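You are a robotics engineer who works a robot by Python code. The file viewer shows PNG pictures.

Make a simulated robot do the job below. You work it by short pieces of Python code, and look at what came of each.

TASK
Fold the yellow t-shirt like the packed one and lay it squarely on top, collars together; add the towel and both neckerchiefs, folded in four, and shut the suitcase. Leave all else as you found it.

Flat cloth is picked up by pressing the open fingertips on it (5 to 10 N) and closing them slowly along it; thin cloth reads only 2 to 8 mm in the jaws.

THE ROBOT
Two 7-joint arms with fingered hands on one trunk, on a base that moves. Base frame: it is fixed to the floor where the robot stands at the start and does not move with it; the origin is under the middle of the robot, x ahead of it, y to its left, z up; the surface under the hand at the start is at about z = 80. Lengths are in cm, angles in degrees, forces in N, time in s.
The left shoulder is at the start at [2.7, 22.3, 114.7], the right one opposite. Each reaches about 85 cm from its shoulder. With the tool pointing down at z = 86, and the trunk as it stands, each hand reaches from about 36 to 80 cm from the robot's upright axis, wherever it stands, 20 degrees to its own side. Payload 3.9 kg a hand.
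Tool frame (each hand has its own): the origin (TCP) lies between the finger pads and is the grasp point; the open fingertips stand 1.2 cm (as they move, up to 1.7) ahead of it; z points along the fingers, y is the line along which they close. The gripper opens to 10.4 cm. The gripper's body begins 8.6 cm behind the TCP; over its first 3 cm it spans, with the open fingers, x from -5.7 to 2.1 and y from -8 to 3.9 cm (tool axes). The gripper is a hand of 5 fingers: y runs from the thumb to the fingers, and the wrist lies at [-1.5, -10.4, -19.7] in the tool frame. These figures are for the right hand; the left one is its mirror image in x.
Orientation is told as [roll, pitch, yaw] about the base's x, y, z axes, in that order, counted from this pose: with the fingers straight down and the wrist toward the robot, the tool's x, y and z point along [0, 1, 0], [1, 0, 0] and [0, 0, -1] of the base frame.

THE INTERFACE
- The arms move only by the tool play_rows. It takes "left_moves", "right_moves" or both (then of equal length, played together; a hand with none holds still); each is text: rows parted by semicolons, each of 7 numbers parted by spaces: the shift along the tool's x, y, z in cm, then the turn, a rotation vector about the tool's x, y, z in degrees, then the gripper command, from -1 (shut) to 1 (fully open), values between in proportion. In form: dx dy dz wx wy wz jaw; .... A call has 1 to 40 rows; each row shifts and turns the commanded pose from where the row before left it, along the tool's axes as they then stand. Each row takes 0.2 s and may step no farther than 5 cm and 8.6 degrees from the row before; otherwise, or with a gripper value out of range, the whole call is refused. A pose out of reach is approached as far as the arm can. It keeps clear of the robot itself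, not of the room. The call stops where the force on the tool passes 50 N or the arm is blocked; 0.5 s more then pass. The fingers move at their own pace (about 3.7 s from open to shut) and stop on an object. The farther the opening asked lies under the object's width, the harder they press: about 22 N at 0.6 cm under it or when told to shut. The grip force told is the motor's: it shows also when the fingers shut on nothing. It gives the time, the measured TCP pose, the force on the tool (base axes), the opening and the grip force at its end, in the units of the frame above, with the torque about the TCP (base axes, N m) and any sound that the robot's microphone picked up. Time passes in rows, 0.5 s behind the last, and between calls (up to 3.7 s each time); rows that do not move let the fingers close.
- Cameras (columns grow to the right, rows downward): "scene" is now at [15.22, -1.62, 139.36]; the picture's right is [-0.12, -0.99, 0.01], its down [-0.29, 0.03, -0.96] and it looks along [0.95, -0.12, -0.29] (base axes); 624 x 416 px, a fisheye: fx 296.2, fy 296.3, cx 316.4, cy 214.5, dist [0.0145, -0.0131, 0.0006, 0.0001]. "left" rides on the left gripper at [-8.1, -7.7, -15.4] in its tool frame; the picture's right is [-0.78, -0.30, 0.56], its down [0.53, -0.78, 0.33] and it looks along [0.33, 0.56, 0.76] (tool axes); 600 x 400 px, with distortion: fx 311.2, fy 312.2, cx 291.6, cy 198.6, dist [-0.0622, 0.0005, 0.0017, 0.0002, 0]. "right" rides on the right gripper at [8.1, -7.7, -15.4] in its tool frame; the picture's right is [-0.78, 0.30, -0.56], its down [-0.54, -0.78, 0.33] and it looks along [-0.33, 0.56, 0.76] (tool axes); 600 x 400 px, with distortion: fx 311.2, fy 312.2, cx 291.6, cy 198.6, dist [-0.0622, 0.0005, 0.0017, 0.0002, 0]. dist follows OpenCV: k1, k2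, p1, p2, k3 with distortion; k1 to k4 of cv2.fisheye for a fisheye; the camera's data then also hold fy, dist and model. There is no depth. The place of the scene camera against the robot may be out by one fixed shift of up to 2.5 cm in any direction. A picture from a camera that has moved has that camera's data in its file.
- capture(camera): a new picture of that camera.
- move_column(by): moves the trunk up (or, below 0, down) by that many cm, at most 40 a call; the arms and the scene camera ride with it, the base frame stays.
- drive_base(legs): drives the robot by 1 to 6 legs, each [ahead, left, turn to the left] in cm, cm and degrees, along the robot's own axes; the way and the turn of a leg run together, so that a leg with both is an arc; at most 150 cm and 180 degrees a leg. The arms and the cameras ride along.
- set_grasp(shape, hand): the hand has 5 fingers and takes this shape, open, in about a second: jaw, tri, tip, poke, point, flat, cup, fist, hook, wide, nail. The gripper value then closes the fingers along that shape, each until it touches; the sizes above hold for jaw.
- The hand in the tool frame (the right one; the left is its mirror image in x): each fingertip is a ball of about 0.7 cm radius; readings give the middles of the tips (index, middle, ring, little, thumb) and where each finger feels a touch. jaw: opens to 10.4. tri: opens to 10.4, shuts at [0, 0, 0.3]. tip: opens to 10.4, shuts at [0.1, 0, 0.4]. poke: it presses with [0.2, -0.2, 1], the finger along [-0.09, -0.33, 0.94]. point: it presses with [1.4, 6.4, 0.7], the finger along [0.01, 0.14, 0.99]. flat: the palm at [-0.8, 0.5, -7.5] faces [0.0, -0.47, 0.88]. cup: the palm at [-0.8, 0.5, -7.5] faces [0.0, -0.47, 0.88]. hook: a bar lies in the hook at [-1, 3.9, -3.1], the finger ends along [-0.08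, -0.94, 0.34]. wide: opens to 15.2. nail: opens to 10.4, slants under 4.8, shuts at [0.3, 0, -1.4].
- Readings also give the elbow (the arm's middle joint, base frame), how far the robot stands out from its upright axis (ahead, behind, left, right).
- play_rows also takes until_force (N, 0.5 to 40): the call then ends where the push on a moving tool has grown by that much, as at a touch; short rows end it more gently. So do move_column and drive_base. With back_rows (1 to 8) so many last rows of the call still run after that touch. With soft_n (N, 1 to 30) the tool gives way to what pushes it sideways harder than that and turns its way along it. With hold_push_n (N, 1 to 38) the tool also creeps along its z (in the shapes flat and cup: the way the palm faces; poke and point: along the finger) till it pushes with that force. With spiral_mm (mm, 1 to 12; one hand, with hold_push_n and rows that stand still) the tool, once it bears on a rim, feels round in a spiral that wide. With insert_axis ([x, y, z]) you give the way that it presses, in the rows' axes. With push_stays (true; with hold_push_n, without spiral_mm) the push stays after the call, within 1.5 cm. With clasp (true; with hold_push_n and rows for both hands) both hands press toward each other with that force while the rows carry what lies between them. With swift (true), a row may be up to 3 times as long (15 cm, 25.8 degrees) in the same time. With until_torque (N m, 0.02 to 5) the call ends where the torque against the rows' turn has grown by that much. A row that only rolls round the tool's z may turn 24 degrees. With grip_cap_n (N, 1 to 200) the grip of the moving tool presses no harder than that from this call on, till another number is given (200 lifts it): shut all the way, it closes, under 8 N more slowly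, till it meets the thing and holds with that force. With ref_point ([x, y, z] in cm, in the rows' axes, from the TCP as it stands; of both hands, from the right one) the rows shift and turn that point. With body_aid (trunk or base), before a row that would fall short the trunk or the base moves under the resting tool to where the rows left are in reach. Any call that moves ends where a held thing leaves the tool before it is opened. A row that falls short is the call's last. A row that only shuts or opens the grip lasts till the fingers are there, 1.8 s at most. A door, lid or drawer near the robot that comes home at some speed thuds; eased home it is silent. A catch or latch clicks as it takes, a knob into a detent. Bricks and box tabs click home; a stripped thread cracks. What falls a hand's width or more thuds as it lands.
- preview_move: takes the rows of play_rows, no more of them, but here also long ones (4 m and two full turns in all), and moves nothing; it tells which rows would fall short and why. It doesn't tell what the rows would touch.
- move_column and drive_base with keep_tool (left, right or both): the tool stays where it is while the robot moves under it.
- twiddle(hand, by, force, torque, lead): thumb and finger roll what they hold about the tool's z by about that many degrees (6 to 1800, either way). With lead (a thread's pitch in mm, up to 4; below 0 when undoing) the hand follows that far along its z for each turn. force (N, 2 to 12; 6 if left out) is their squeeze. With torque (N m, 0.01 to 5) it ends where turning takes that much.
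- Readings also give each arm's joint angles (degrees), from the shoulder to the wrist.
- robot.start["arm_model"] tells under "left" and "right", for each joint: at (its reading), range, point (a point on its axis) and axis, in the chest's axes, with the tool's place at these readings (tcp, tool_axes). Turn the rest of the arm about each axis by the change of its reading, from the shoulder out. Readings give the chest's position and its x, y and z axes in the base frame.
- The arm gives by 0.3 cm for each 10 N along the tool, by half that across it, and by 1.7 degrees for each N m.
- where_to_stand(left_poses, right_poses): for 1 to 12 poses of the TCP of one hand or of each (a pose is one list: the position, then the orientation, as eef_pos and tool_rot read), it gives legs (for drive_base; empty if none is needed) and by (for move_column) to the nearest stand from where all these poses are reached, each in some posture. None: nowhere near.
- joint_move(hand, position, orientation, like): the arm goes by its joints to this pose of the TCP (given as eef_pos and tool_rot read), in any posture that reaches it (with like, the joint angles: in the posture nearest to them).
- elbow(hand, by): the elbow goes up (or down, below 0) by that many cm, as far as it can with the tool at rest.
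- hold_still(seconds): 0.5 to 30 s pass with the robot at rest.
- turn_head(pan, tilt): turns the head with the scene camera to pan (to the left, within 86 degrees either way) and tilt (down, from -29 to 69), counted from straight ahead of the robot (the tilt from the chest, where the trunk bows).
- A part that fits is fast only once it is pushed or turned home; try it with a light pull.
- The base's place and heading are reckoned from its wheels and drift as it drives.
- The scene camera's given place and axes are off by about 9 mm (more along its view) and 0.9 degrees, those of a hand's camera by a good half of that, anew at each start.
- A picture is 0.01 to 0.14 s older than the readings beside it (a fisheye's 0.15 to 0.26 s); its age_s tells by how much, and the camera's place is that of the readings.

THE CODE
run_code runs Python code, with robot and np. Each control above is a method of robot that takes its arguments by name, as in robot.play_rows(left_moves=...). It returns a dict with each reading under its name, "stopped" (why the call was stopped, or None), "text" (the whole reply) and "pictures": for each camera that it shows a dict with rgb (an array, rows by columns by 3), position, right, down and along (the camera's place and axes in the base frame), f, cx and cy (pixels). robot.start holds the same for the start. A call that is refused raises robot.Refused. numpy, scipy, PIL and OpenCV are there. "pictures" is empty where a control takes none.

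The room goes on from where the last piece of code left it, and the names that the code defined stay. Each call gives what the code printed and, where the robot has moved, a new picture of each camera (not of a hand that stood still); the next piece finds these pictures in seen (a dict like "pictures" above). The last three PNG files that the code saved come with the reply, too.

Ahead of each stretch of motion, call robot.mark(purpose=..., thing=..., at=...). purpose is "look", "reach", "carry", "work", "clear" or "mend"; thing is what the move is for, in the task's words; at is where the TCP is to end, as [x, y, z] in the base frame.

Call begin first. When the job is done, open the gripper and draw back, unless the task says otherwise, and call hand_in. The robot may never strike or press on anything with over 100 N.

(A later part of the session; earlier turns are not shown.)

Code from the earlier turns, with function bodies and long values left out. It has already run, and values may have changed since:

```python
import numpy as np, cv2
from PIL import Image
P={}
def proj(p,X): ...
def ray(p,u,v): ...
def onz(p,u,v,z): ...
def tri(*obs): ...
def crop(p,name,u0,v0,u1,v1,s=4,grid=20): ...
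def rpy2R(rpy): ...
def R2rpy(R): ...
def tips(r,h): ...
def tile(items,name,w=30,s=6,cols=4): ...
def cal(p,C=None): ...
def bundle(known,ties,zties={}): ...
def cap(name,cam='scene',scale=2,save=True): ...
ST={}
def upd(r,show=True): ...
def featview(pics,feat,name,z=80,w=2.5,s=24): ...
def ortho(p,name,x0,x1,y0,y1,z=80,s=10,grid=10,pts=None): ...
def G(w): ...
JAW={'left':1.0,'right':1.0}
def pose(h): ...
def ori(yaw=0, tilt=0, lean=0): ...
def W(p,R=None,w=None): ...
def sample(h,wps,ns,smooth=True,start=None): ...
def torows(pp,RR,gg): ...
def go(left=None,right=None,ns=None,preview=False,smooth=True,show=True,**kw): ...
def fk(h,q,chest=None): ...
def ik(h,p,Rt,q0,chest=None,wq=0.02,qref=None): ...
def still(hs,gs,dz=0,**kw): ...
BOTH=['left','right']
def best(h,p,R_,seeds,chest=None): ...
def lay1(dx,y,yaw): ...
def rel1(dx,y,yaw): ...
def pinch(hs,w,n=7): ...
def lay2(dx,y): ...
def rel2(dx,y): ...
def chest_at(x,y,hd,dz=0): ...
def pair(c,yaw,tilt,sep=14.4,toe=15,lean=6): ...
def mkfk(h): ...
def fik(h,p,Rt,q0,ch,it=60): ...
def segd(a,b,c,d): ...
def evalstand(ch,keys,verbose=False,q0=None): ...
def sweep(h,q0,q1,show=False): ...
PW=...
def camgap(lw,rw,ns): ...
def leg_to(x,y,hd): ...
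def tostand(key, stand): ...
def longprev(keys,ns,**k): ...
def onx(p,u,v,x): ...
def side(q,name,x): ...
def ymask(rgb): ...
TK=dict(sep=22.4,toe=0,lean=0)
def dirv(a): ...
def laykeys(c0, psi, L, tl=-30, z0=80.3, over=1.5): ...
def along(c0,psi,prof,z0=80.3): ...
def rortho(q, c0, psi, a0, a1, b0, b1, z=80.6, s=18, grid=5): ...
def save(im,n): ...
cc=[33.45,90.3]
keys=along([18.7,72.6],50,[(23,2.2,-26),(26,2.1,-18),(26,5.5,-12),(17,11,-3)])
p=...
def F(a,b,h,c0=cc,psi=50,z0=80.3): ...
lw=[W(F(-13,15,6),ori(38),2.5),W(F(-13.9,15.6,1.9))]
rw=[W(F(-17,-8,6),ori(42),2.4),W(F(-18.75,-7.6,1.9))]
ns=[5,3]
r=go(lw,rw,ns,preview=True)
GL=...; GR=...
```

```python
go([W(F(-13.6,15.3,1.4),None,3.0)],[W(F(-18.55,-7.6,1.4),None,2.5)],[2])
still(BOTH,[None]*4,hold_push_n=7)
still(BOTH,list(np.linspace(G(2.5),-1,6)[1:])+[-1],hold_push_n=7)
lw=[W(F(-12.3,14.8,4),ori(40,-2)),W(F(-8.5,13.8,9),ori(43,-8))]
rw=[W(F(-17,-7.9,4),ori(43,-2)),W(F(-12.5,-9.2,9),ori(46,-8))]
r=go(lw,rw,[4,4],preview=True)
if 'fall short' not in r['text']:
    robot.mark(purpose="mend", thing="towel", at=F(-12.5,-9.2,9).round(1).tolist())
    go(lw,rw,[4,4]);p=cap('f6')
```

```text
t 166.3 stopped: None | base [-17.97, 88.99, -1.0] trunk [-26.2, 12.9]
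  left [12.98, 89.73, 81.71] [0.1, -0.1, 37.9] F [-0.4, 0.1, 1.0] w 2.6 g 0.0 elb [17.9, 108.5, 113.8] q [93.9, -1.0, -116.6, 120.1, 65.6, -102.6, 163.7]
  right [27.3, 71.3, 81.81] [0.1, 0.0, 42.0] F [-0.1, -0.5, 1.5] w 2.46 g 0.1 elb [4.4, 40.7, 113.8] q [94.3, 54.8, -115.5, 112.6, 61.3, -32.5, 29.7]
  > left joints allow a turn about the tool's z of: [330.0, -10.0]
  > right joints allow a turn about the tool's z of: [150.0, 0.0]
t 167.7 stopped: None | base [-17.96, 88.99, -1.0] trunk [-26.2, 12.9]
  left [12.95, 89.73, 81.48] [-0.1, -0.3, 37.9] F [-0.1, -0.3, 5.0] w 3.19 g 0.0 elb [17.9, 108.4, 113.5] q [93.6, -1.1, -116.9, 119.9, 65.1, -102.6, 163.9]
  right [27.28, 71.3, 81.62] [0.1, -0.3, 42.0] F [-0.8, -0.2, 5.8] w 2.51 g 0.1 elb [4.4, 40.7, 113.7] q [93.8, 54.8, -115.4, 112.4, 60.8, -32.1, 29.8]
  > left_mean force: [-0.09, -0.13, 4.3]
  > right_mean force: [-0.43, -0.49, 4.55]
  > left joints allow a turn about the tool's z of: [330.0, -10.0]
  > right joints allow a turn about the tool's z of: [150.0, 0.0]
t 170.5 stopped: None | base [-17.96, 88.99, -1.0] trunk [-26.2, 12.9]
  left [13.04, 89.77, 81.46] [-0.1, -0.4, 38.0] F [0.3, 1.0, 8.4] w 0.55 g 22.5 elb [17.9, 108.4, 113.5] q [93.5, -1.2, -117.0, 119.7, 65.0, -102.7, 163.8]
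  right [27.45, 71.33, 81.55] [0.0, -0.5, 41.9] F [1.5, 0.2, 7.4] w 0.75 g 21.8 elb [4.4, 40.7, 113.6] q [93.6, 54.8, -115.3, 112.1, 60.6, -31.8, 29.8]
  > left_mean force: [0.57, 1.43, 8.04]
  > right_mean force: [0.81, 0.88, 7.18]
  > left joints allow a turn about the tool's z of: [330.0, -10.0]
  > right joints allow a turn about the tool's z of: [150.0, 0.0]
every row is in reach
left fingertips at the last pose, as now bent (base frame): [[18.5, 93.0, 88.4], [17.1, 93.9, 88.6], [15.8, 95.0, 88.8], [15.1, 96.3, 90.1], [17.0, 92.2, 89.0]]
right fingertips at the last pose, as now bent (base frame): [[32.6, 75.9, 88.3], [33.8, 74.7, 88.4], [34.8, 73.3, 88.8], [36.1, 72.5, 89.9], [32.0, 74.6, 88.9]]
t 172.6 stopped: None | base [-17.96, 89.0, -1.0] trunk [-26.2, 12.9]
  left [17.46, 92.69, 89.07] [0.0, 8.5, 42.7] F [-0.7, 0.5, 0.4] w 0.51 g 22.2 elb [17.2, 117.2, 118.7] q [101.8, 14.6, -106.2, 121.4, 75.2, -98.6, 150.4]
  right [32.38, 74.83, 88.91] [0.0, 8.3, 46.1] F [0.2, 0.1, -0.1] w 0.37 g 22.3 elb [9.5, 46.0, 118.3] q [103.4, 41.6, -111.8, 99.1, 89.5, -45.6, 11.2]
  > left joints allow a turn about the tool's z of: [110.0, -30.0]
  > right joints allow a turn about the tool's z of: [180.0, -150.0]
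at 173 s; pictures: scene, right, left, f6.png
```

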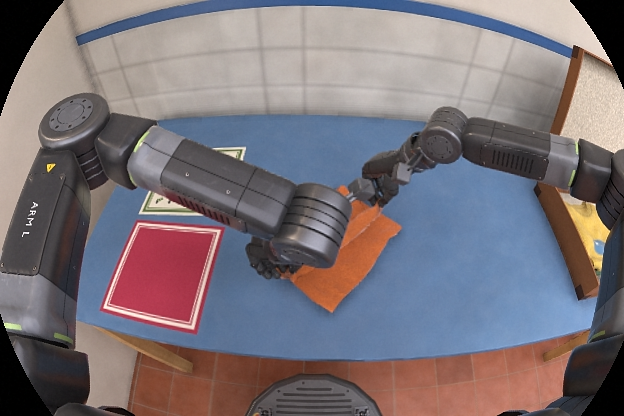

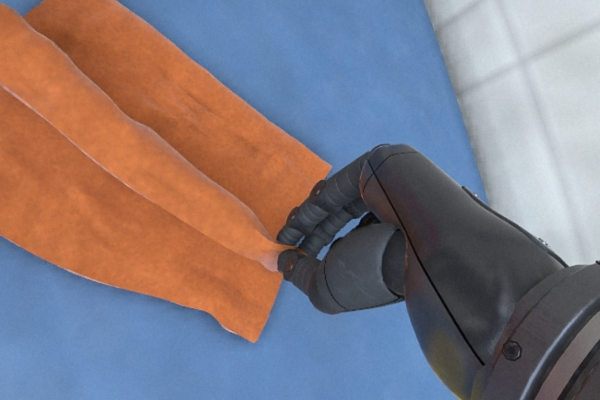

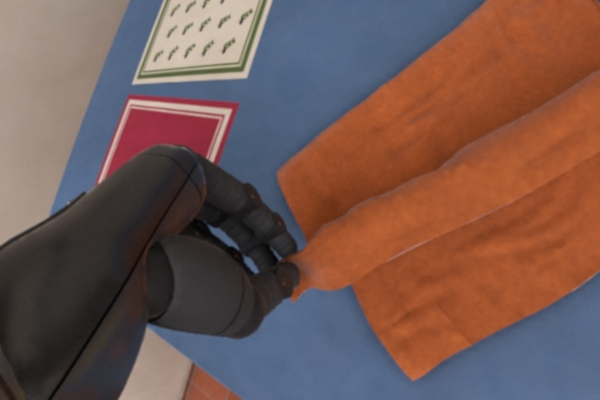

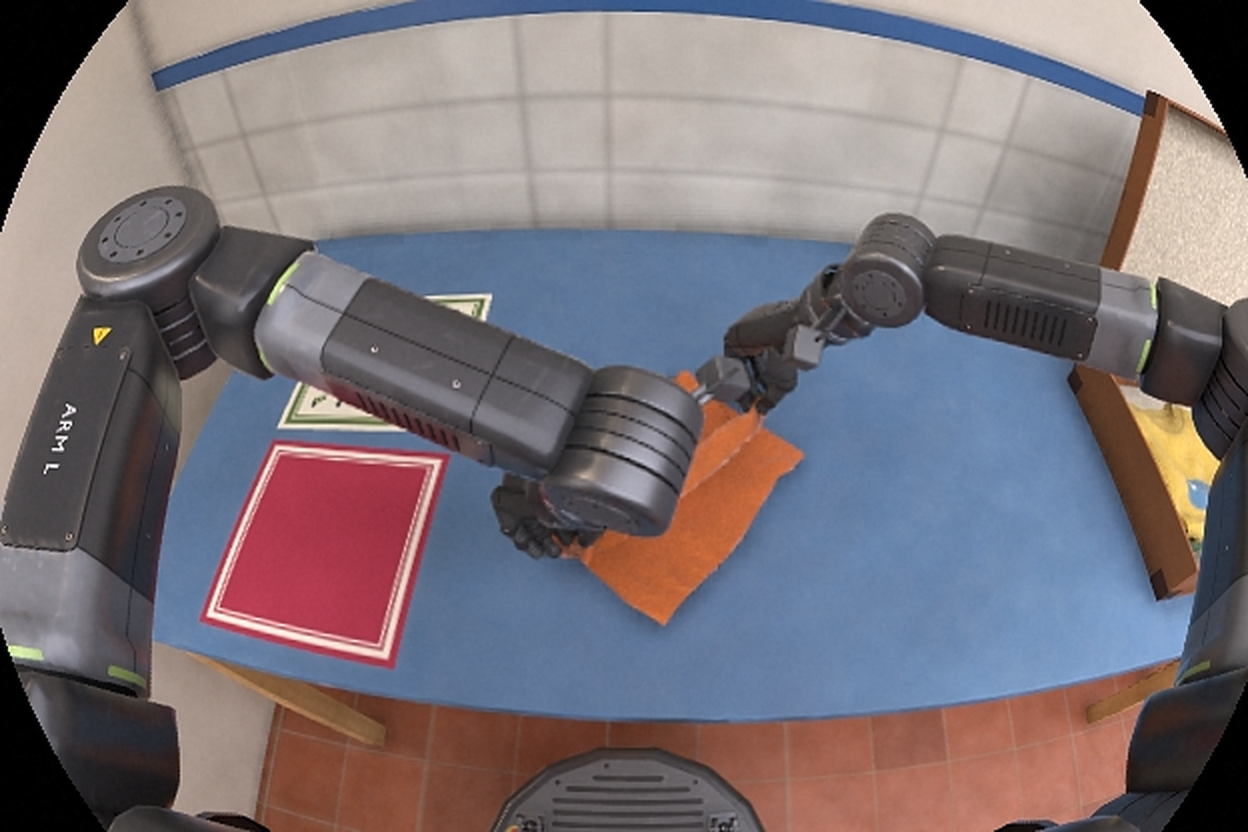

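```python
GL=cap('f6l','left',save=False);GR=cap('f6r','right',save=False)
def AB(X,c0=cc,psi=50): return np.array([(X[:2]-np.array(c0))@dirv(psi)[:2],(X[:2]-np.array(c0))@dirv(psi+90)[:2]])
print('L',AB(onz(cal(p),332,313,80.3)),AB(onz(cal(GL),414,381,80.3)))
print('R',AB(onz(cal(p),402,227,80.3)),AB(onz(cal(GR),254,343,80.3)))
print('fold L',AB(onz(cal(GL),277,173,80.6)),'fold R',AB(onz(cal(GR),332,167,80.6)))
crop(GL,'c1',230,200,400,340,s=6,grid=0);crop(GR,'c2',200,190,370,330,s=6,grid=0)
```

```text
L [-17.73  13.15] [-17.65  13.55]
R [-17.98 -13.33] [-18.13 -13.08]
fold L [ 2.58 13.67] fold R [  0.8 -14.7]
at 173 s; pictures: c1.png, c2.png
```

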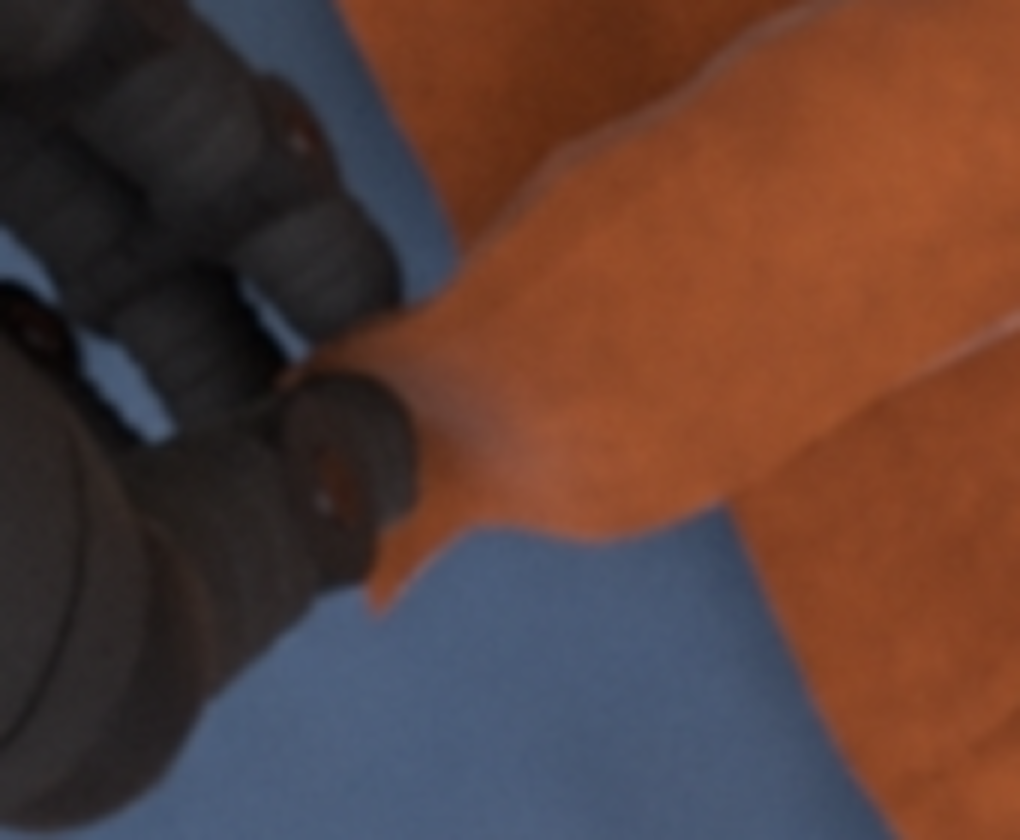

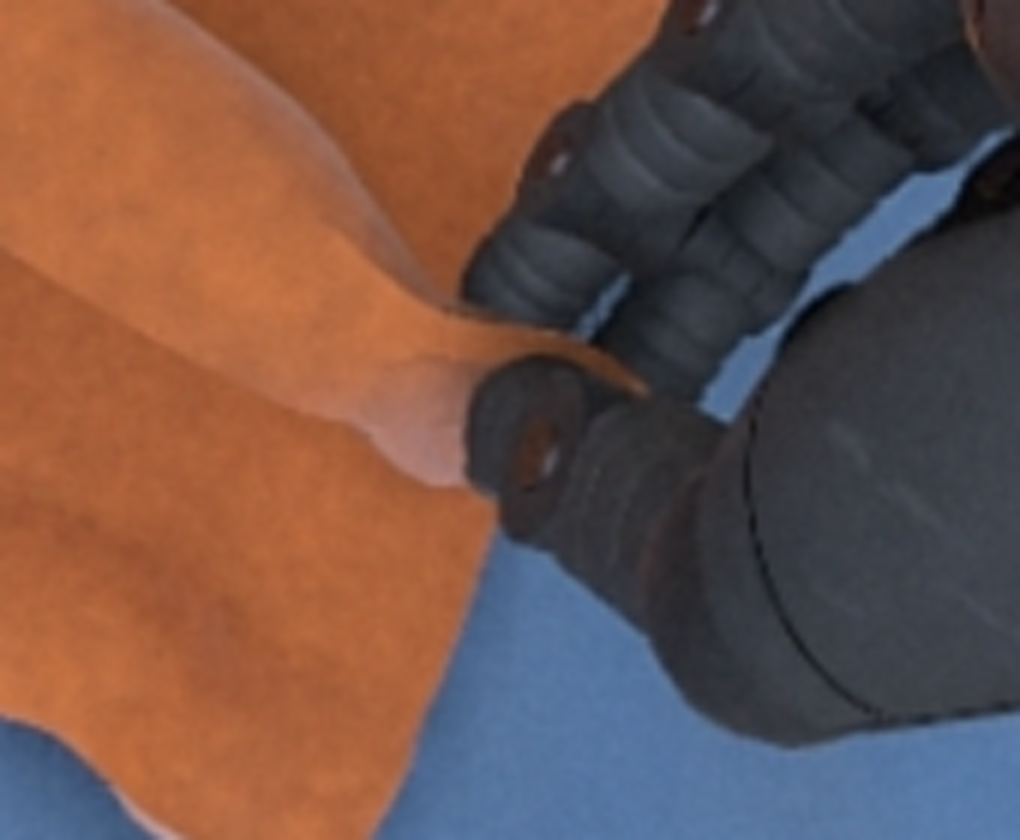

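```python
def arc(L,af,b,angs,k=0.96): return [F(af+L*np.cos(np.radians(t)),b,0.4+k*L*np.sin(np.radians(t))) for t in angs]
la=[F(-2,13,14.5)]+arc(16.1,3.2,12.2,[78,100,125,150])+[F(-13.4,12.1,1.9)]
ra=[F(-4,-10.2,16)]+arc(17.1,3.0,-11,[76,100,125,150])+[F(-14.6,-11.1,1.9)]
tl=[-10,-10,-8,-6,-4,0];yw=[46,49,49,49,48,48]
lw=[W(x,ori(y,t)) for x,y,t in zip(la,yw,tl)];rw=[W(x,ori(y,t)) for x,y,t in zip(ra,yw,tl)]
ns=[4,5,5,4,4,5]
print(camgap(lw,rw,ns).min());r=go(lw,rw,ns,preview=True)
if 'fall short' not in r['text']:
    robot.mark(purpose="mend", thing="towel", at=ra[-1].round(1).tolist())
    go(lw,rw,ns);p=cap('f7');GL=cap('f7l','left',save=False);GR=cap('f7r','right',save=False)
    save(np.hstack([rortho(q,cc,50,-24,8,-18,18,z=80.6,s=15) for q in (GL,GR,p)]),'t2')
```

```text
7.0
every row is in reach
left fingertips at the last pose, as now bent (base frame): [[16.6, 88.3, 81.7], [15.2, 89.0, 81.8], [13.8, 89.9, 82.0], [12.7, 91.0, 83.3], [15.1, 87.3, 82.0]]
right fingertips at the last pose, as now bent (base frame): [[32.7, 73.1, 81.7], [33.9, 71.9, 81.8], [34.8, 70.4, 82.1], [36.0, 69.6, 83.3], [32.2, 71.6, 82.0]]
t 178.7 stopped: None | base [-17.96, 89.0, -1.0] trunk [-26.2, 12.9]
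  left [15.55, 87.78, 82.18] [-0.1, -0.2, 48.1] F [0.0, 1.0, 3.2] w 0.4 g 22.2 elb [17.6, 107.8, 111.8] q [89.7, -1.9, -111.0, 109.6, 68.3, -107.4, 163.2]
  right [32.56, 71.93, 82.52] [0.0, -0.2, 47.9] F [0.5, -0.1, 6.1] w 0.35 g 21.9 elb [7.2, 43.1, 114.0] q [93.9, 48.3, -113.1, 98.8, 83.8, -30.4, 4.2]
  > left joints allow a turn about the tool's z of: [290.0, -10.0]
  > right joints allow a turn about the tool's z of: [0.0, 0.0]
at 179 s; pictures: scene, right, left, f7.png, t2.png
```

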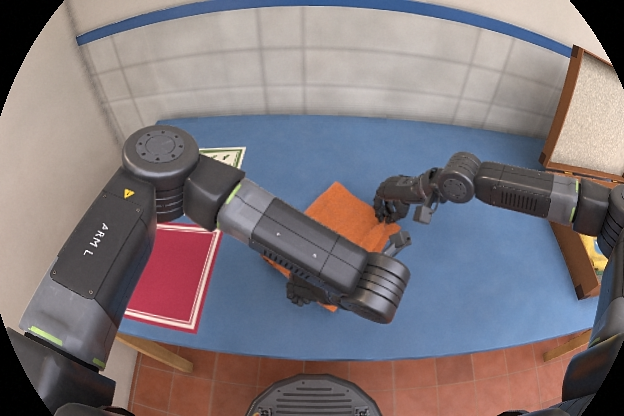

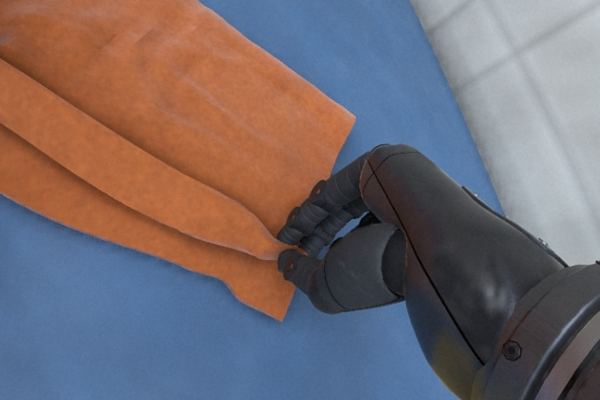

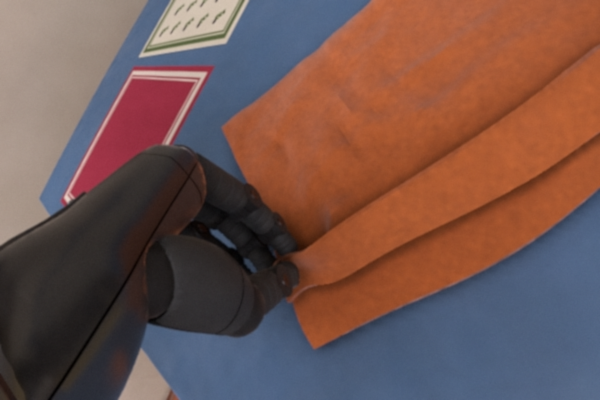

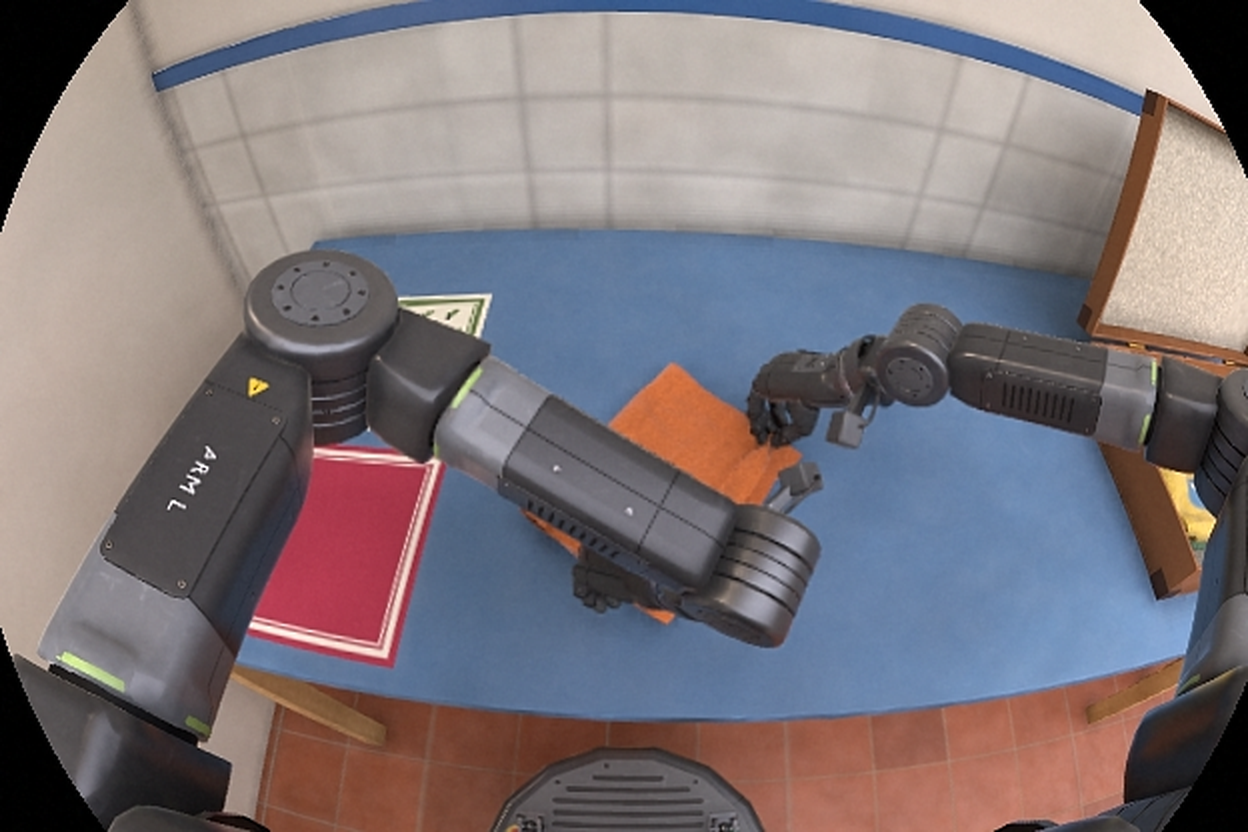

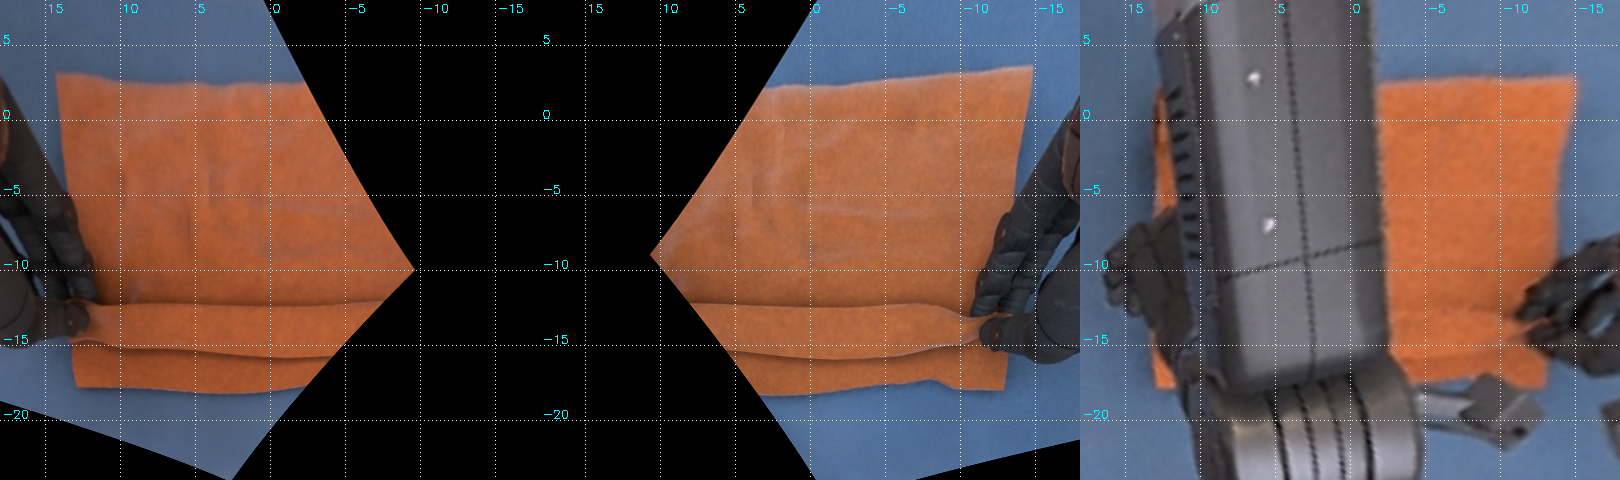

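```python
zl=ST['left_eef_pos'][2]-80.3;zr=ST['right_eef_pos'][2]-80.3
go([W(F(-15,12.1,zl),None,3.6)],[W(F(-16,-11.1,zr),None,3.2)],[8],hold_push_n=2.5)
robot.mark(purpose="clear", thing="towel", at=F(-13,-12,9).round(1).tolist())
go([W(F(-15,12.1,5)),W(F(-9,13,10),ori(25),5)],[W(F(-16,-11.1,5)),W(F(-13,-12,10),ori(25),5)],[3,5])
p=cap('f8');GL=cap('f8l','left',save=False);GR=cap('f8r','right',save=False)
save(np.hstack([rortho(q,cc,50,-24,8,-18,18,z=80.6,s=15) for q in (GL,GR,p)]),'t2')
```

```text
t 180.9 stopped: None | base [-17.96, 88.99, -1.0] trunk [-26.2, 12.9]
  left [14.52, 86.51, 81.96] [0.0, -0.2, 48.1] F [0.0, 0.4, 1.5] w 3.54 g 0.1 elb [17.4, 106.4, 111.2] q [88.7, -4.5, -110.6, 108.7, 68.9, -108.4, 164.7]
  right [31.65, 70.94, 81.93] [0.1, 0.2, 47.9] F [-0.1, -0.2, 1.0] w 3.17 g 0.0 elb [6.3, 42.4, 113.8] q [93.4, 50.3, -113.4, 100.4, 82.9, -30.2, 3.9]
  > left joints allow a turn about the tool's z of: [280.0, -10.0]
  > right joints allow a turn about the tool's z of: [0.0, 0.0]
t 183.3 stopped: None | base [-17.97, 88.99, -1.0] trunk [-26.2, 12.9]
  left [17.71, 91.72, 90.32] [0.3, 0.0, 24.8] F [-0.6, -0.1, 0.6] w 4.88 g 0.1 elb [17.3, 115.9, 119.2] q [102.7, 12.3, -107.0, 126.3, 64.7, -101.3, 139.9]
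  right [34.28, 72.59, 90.32] [0.3, -0.1, 24.9] F [0.3, -0.1, -0.2] w 4.95 g 0.1 elb [7.4, 43.5, 117.3] q [101.7, 47.6, -108.9, 106.1, 66.1, -46.2, 44.6]
  > left joints allow a turn about the tool's z of: [90.0, -40.0]
  > right joints allow a turn about the tool's z of: [150.0, -180.0]
at 183 s; pictures: scene, right, left, f8.png, t2.png
```

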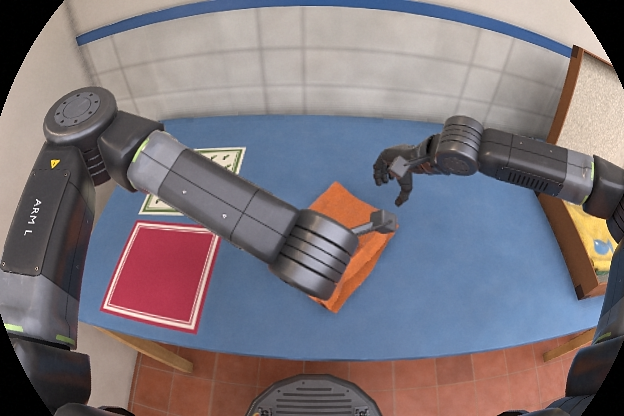

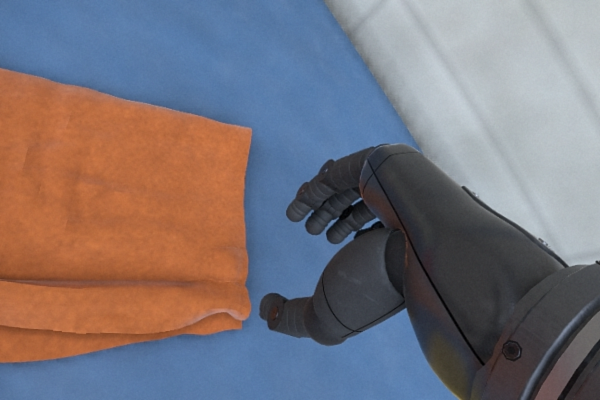

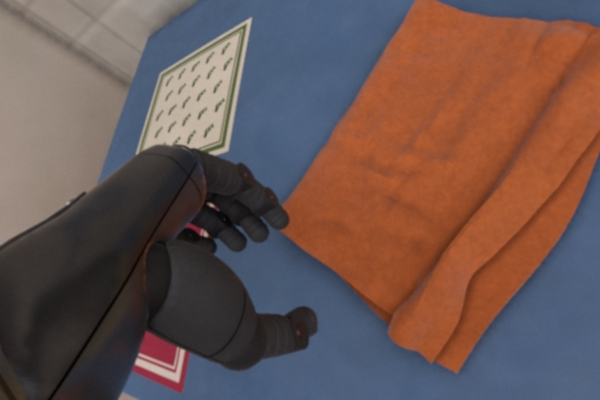

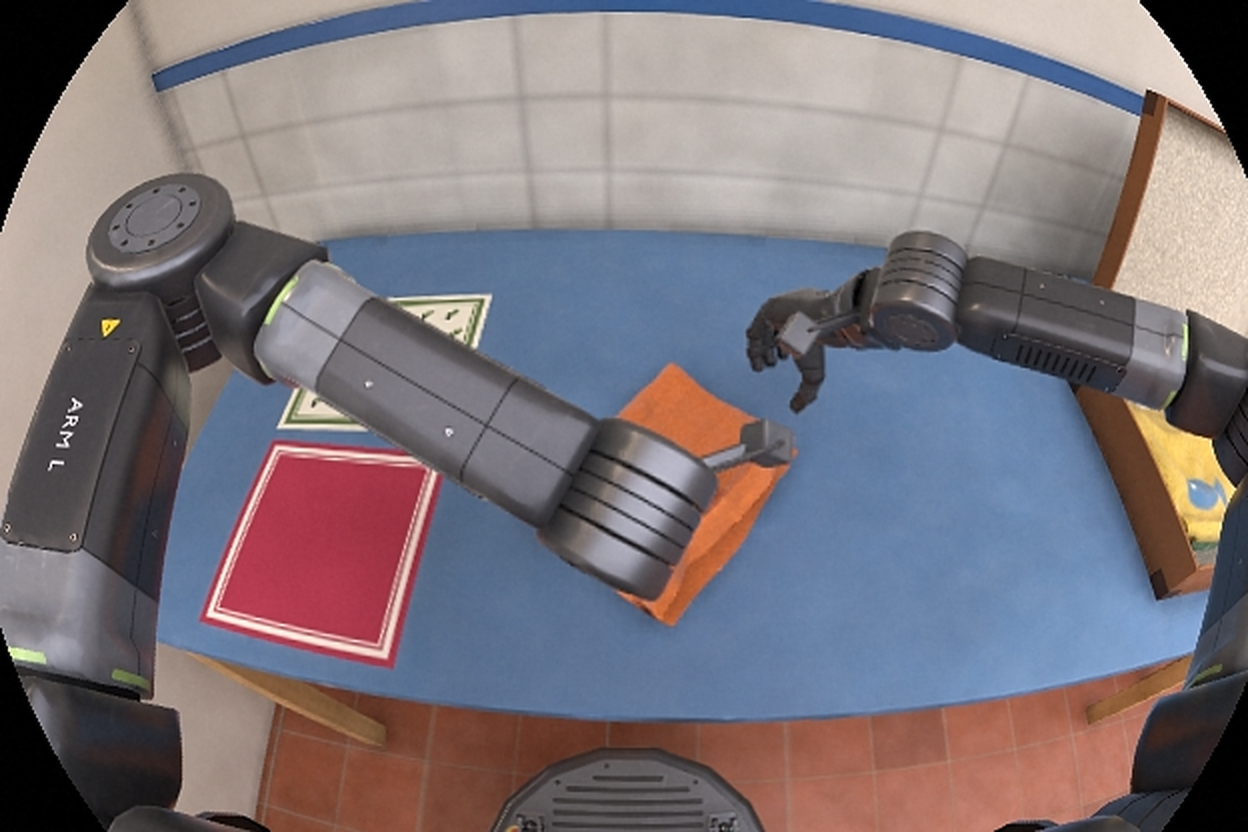

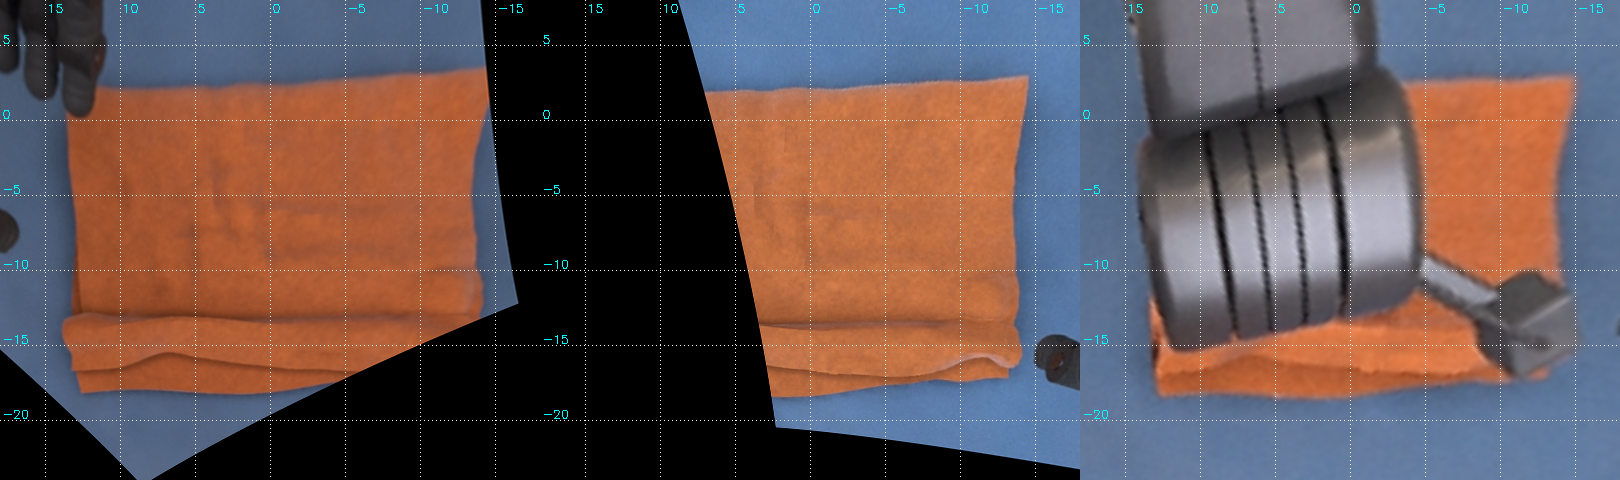

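```python
SK=dict(sep=14.5)
keys=[(F(-13.8,0,5.5),48,0),(F(-14.3,0,1.85),48,0),(F(-22.8,0,1.75),48,0),(F(-22.8,0,5),46,0)]
lw,rw=PW(keys,6,**SK);ns=[5,3,9,2]
print(camgap(lw,rw,ns).min());r=go(lw,rw,ns,preview=True)
if 'fall short' not in r['text']:
    robot.mark(purpose="work", thing="towel", at=rw[2][0].round(1).tolist())
    go(lw,rw,ns);p=cap('f9',save=False);GL=cap('f9l','left',save=False);GR=cap('f9r','right',save=False)
    save(np.hstack([rortho(q,cc,50,-24,8,-18,18,z=80.6,s=15) for q in (GL,GR,p)]),'t2')
```

```text
5.3
every row is in reach
left fingertips at the last pose, as now bent (base frame): [[16.7, 79.0, 85.1], [15.8, 80.5, 84.9], [15.0, 82.0, 85.1], [14.2, 83.4, 86.1], [10.9, 76.2, 84.9]]
right fingertips at the last pose, as now bent (base frame): [[24.9, 70.8, 85.0], [26.4, 70.0, 84.8], [27.9, 69.2, 85.1], [29.4, 68.6, 86.1], [22.3, 64.9, 84.9]]
t 187.5 stopped: None | base [-17.97, 88.99, -1.0] trunk [-26.2, 12.9]
  left [13.63, 77.85, 85.32] [-6.0, -1.5, 31.4] F [-0.6, 0.5, 0.0] w 5.94 g 0.1 elb [16.1, 102.2, 108.2] q [82.8, -11.8, -101.6, 106.3, 53.4, -115.3, 150.0]
  right [23.93, 67.68, 85.25] [5.7, -1.5, 61.3] F [0.5, 0.0, -0.4] w 5.92 g 0.1 elb [-0.4, 37.7, 113.3] q [91.3, 64.8, -105.5, 109.3, 106.2, -39.8, -28.1]
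  > left joints allow a turn about the tool's z of: [200.0, -20.0]
  > right joints allow a turn about the tool's z of: [170.0, -160.0]
at 188 s; pictures: scene, right, left, t2.png
```

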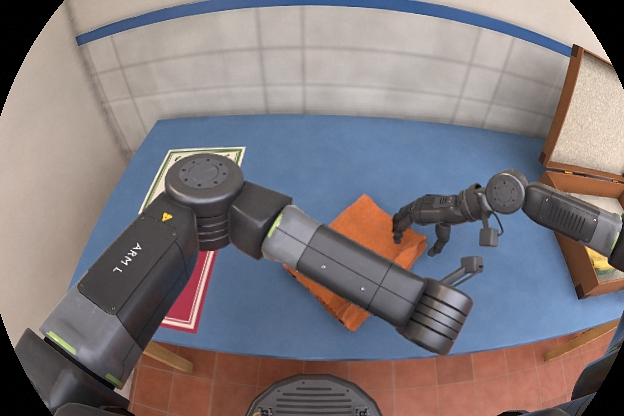

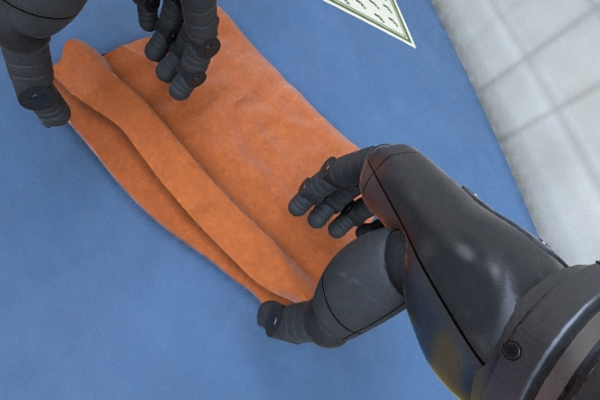

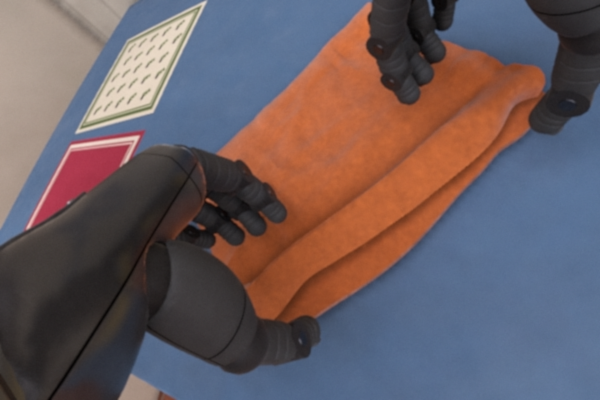

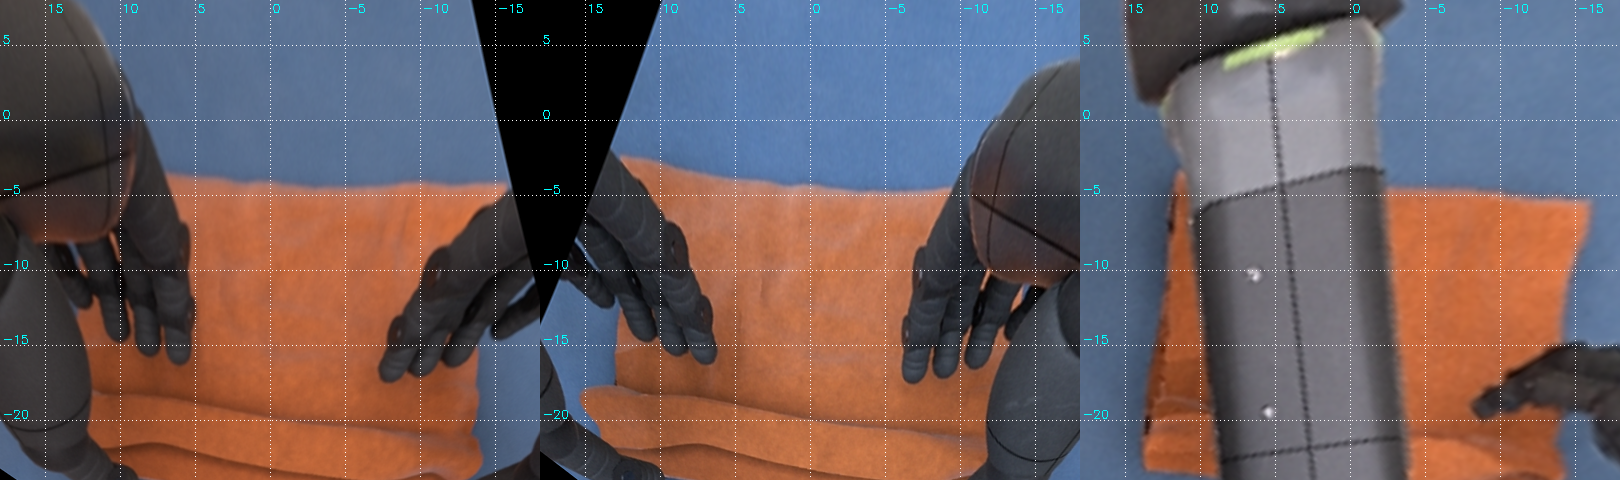

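```python
rows=[]
for z in (80.6,81.6,82.6):
    rows.append(np.hstack([rortho(q,cc,50,-29,-15,-17,17,z=z,s=22) for q in (GL,GR)]))
save(np.vstack(rows),'t1')
crop(GR,'c1',30,20,200,190,s=6,grid=0)
crop(GL,'c2',420,30,590,200,s=6,grid=0)
```

```text
at 188 s; pictures: t1.png, c1.png, c2.png
```

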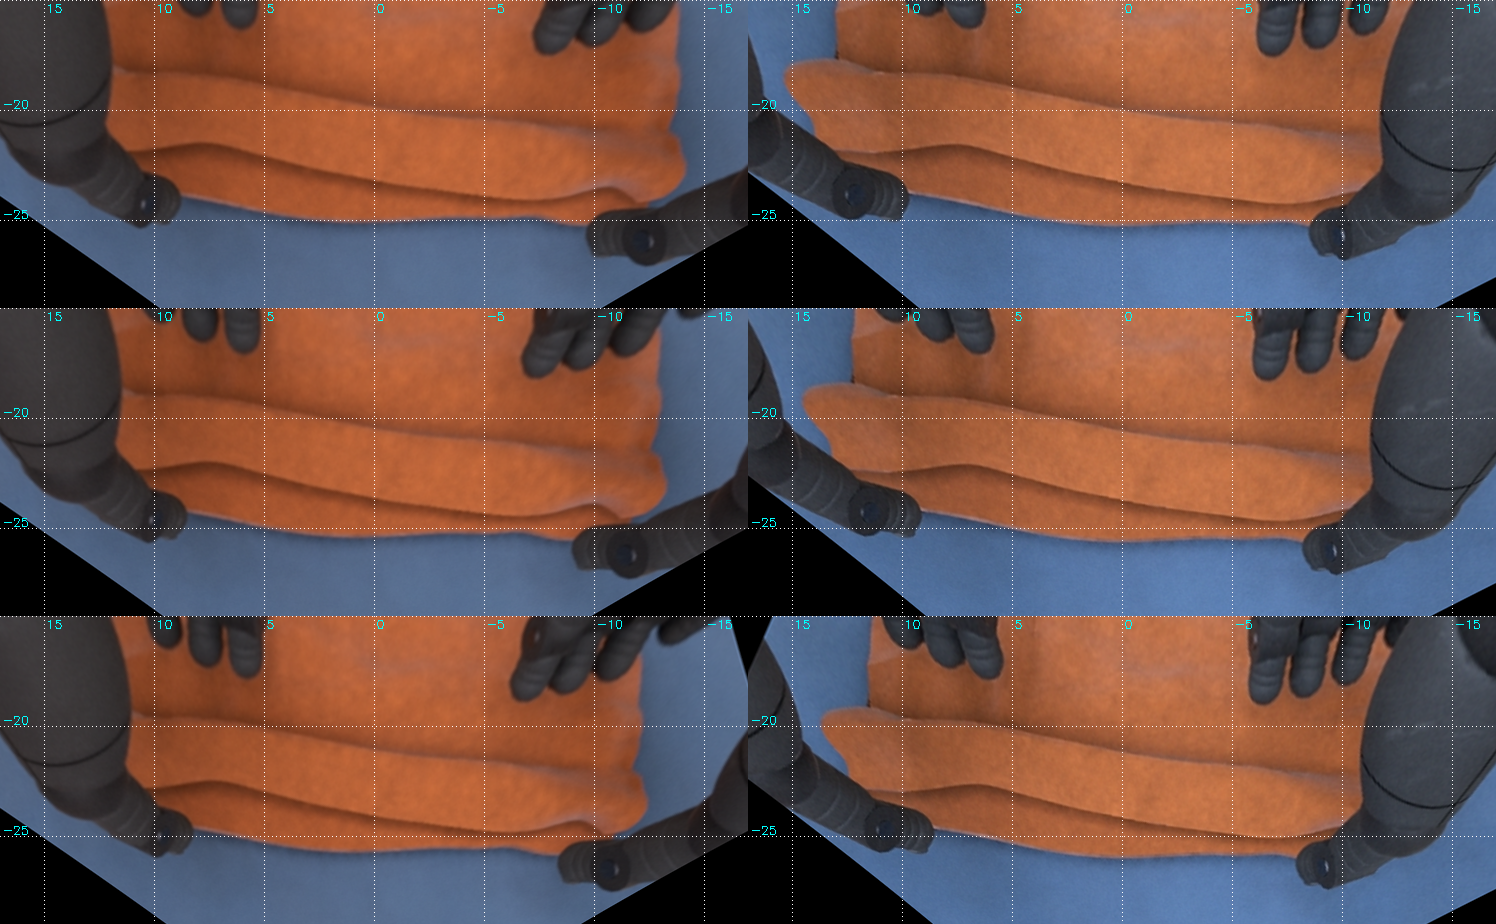

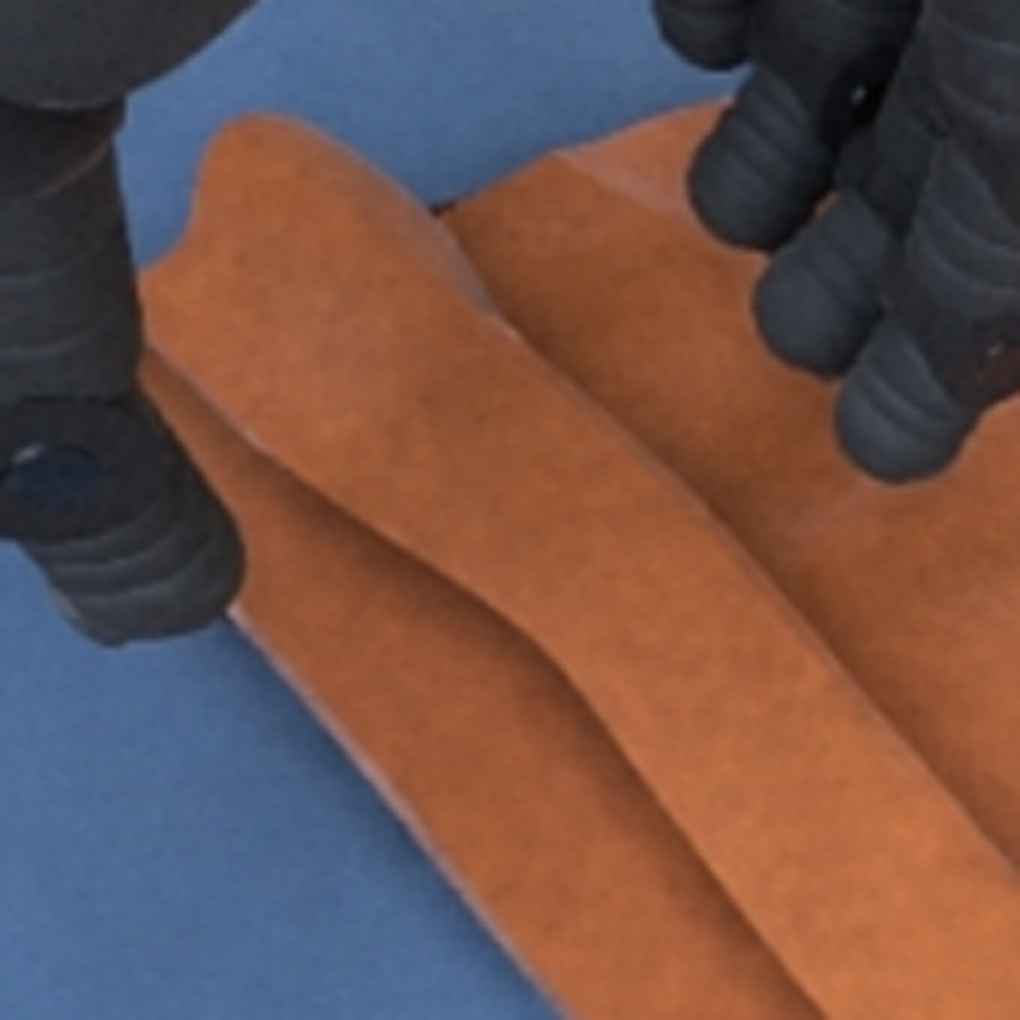

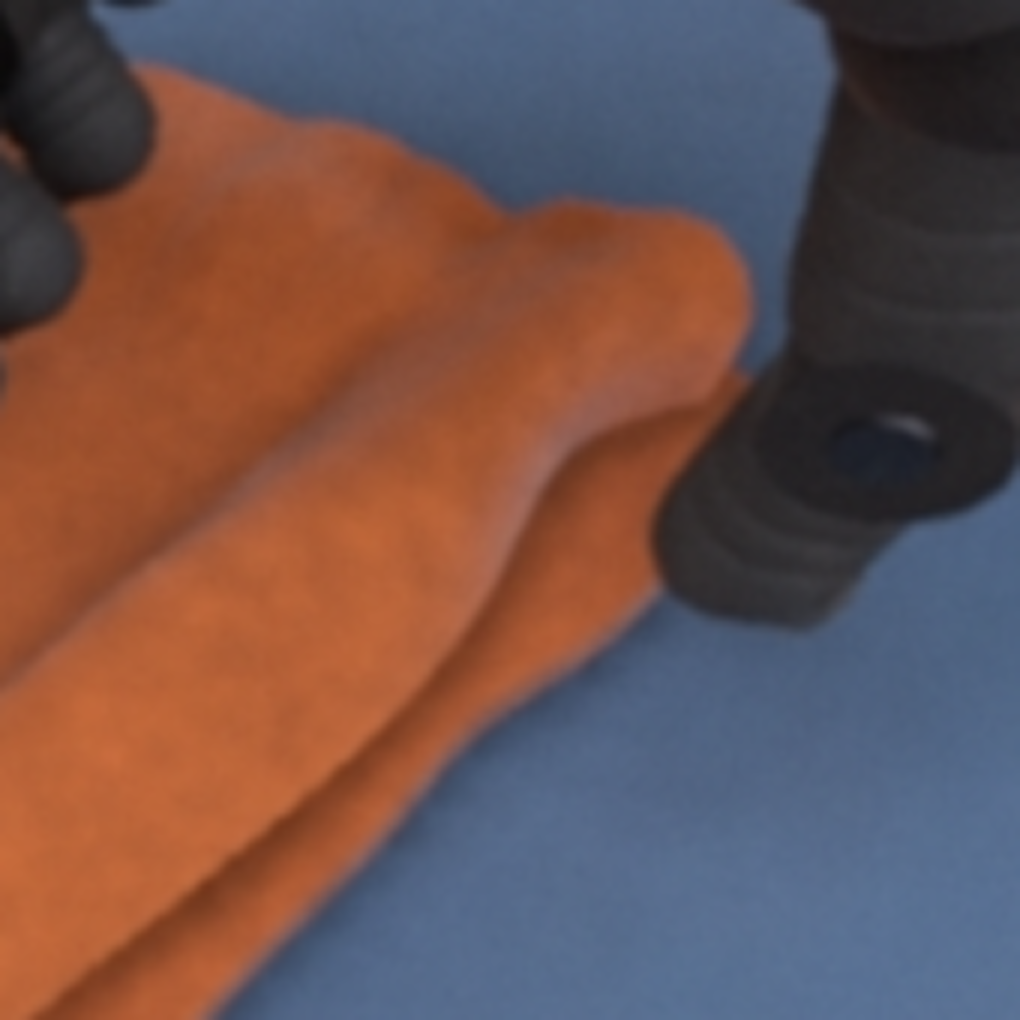

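```python
RL=ori(39);RR_=ori(50)
lw=[W(F(-19.3,9.7,4.6),RL,3.8),W(F(-18.8,9.8,1.9))]
rw=[W(F(-21,-10,4.6),RR_,3.8),W(F(-20.7,-10.2,1.9))]
print(camgap(lw,rw,[4,3]).min());r=go(lw,rw,[4,3],preview=True)
if 'fall short' not in r['text']:
    robot.mark(purpose="work", thing="towel", at=F(-22,-10.2,1.5).round(1).tolist())
    go(lw,rw,[4,3])
    still(BOTH,[None]*4,hold_push_n=7)
    ws=np.linspace(3.8,6.6,8)[1:]
    a={h+'_moves':'; '.join('0 -0.19 0 0 0 0 %.3f'%G(w) for w in ws) for h in BOTH}
    upd(robot.play_rows(**a,hold_push_n=7));JAW.update(left=G(6.6),right=G(6.6))
    GL=cap('f10l','left',save=False);GR=cap('f10r','right',save=False)
    save(np.hstack([rortho(q,cc,50,-29,0,-17,17,z=80.7,s=20) for q in (GL,GR)]),'t1')
```

```text
5.1
every row is in reach
left fingertips at the last pose, as now bent (base frame): [[17.1, 84.1, 81.8], [16.1, 85.4, 81.8], [15.0, 86.7, 82.2], [14.4, 88.0, 83.4], [10.9, 79.8, 81.9]]
right fingertips at the last pose, as now bent (base frame): [[29.9, 71.1, 81.8], [31.2, 70.0, 81.8], [32.5, 68.9, 82.2], [33.9, 68.2, 83.4], [25.5, 65.0, 81.9]]
t 189.4 stopped: None | base [-17.96, 88.99, -1.0] trunk [-26.2, 12.9]
  left [13.87, 82.24, 82.17] [-0.2, 0.3, 38.9] F [-0.2, -0.2, 0.7] w 3.92 g 0.0 elb [16.4, 104.7, 107.1] q [81.1, -7.5, -104.3, 105.6, 58.6, -114.7, 153.5]
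  right [27.98, 67.91, 82.15] [-0.1, -0.1, 49.9] F [0.3, 0.0, 0.6] w 3.81 g 0.1 elb [2.3, 39.2, 113.2] q [91.6, 59.3, -110.8, 107.5, 82.7, -31.9, -1.6]
  > left joints allow a turn about the tool's z of: [230.0, -20.0]
  > right joints allow a turn about the tool's z of: [0.0, 0.0]
t 190.8 stopped: None | base [-17.97, 88.99, -1.0] trunk [-26.2, 12.9]
  left [13.87, 82.24, 81.81] [-0.3, 0.2, 39.0] F [-0.4, -0.1, 6.3] w 3.54 g 0.0 elb [16.4, 104.7, 106.9] q [80.7, -7.5, -104.8, 105.3, 58.0, -114.3, 153.4]
  right [28.01, 67.94, 81.83] [-0.2, -0.2, 49.9] F [0.1, -0.9, 6.4] w 3.81 g 0.1 elb [2.4, 39.3, 113.0] q [91.0, 59.0, -110.7, 107.1, 82.3, -31.5, -1.6]
  > left_mean force: [-0.33, -0.15, 3.54]
  > right_mean force: [0.23, -0.58, 4.16]
  > left joints allow a turn about the tool's z of: [230.0, -20.0]
  > right joints allow a turn about the tool's z of: [0.0, 0.0]
t 192.7 stopped: None | base [-17.97, 88.99, -1.1] trunk [-26.2, 12.9]
  left [12.83, 81.42, 81.69] [-0.2, -0.3, 38.9] F [-0.4, 0.0, 5.1] w 7.15 g 16.6 elb [16.0, 103.4, 106.4] q [79.8, -9.7, -104.9, 104.4, 58.1, -115.6, 154.6]
  right [27.22, 66.98, 81.76] [-0.2, -0.1, 49.9] F [-0.7, -0.2, 8.6] w 6.23 g 18.5 elb [1.4, 38.7, 113.0] q [90.8, 61.1, -110.8, 108.2, 82.6, -31.4, -3.0]
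  > left joints allow a turn about the tool's z of: [220.0, -20.0]
  > right joints allow a turn about the tool's z of: [0.0, 0.0]
at 193 s; pictures: scene, right, left, t1.png
```

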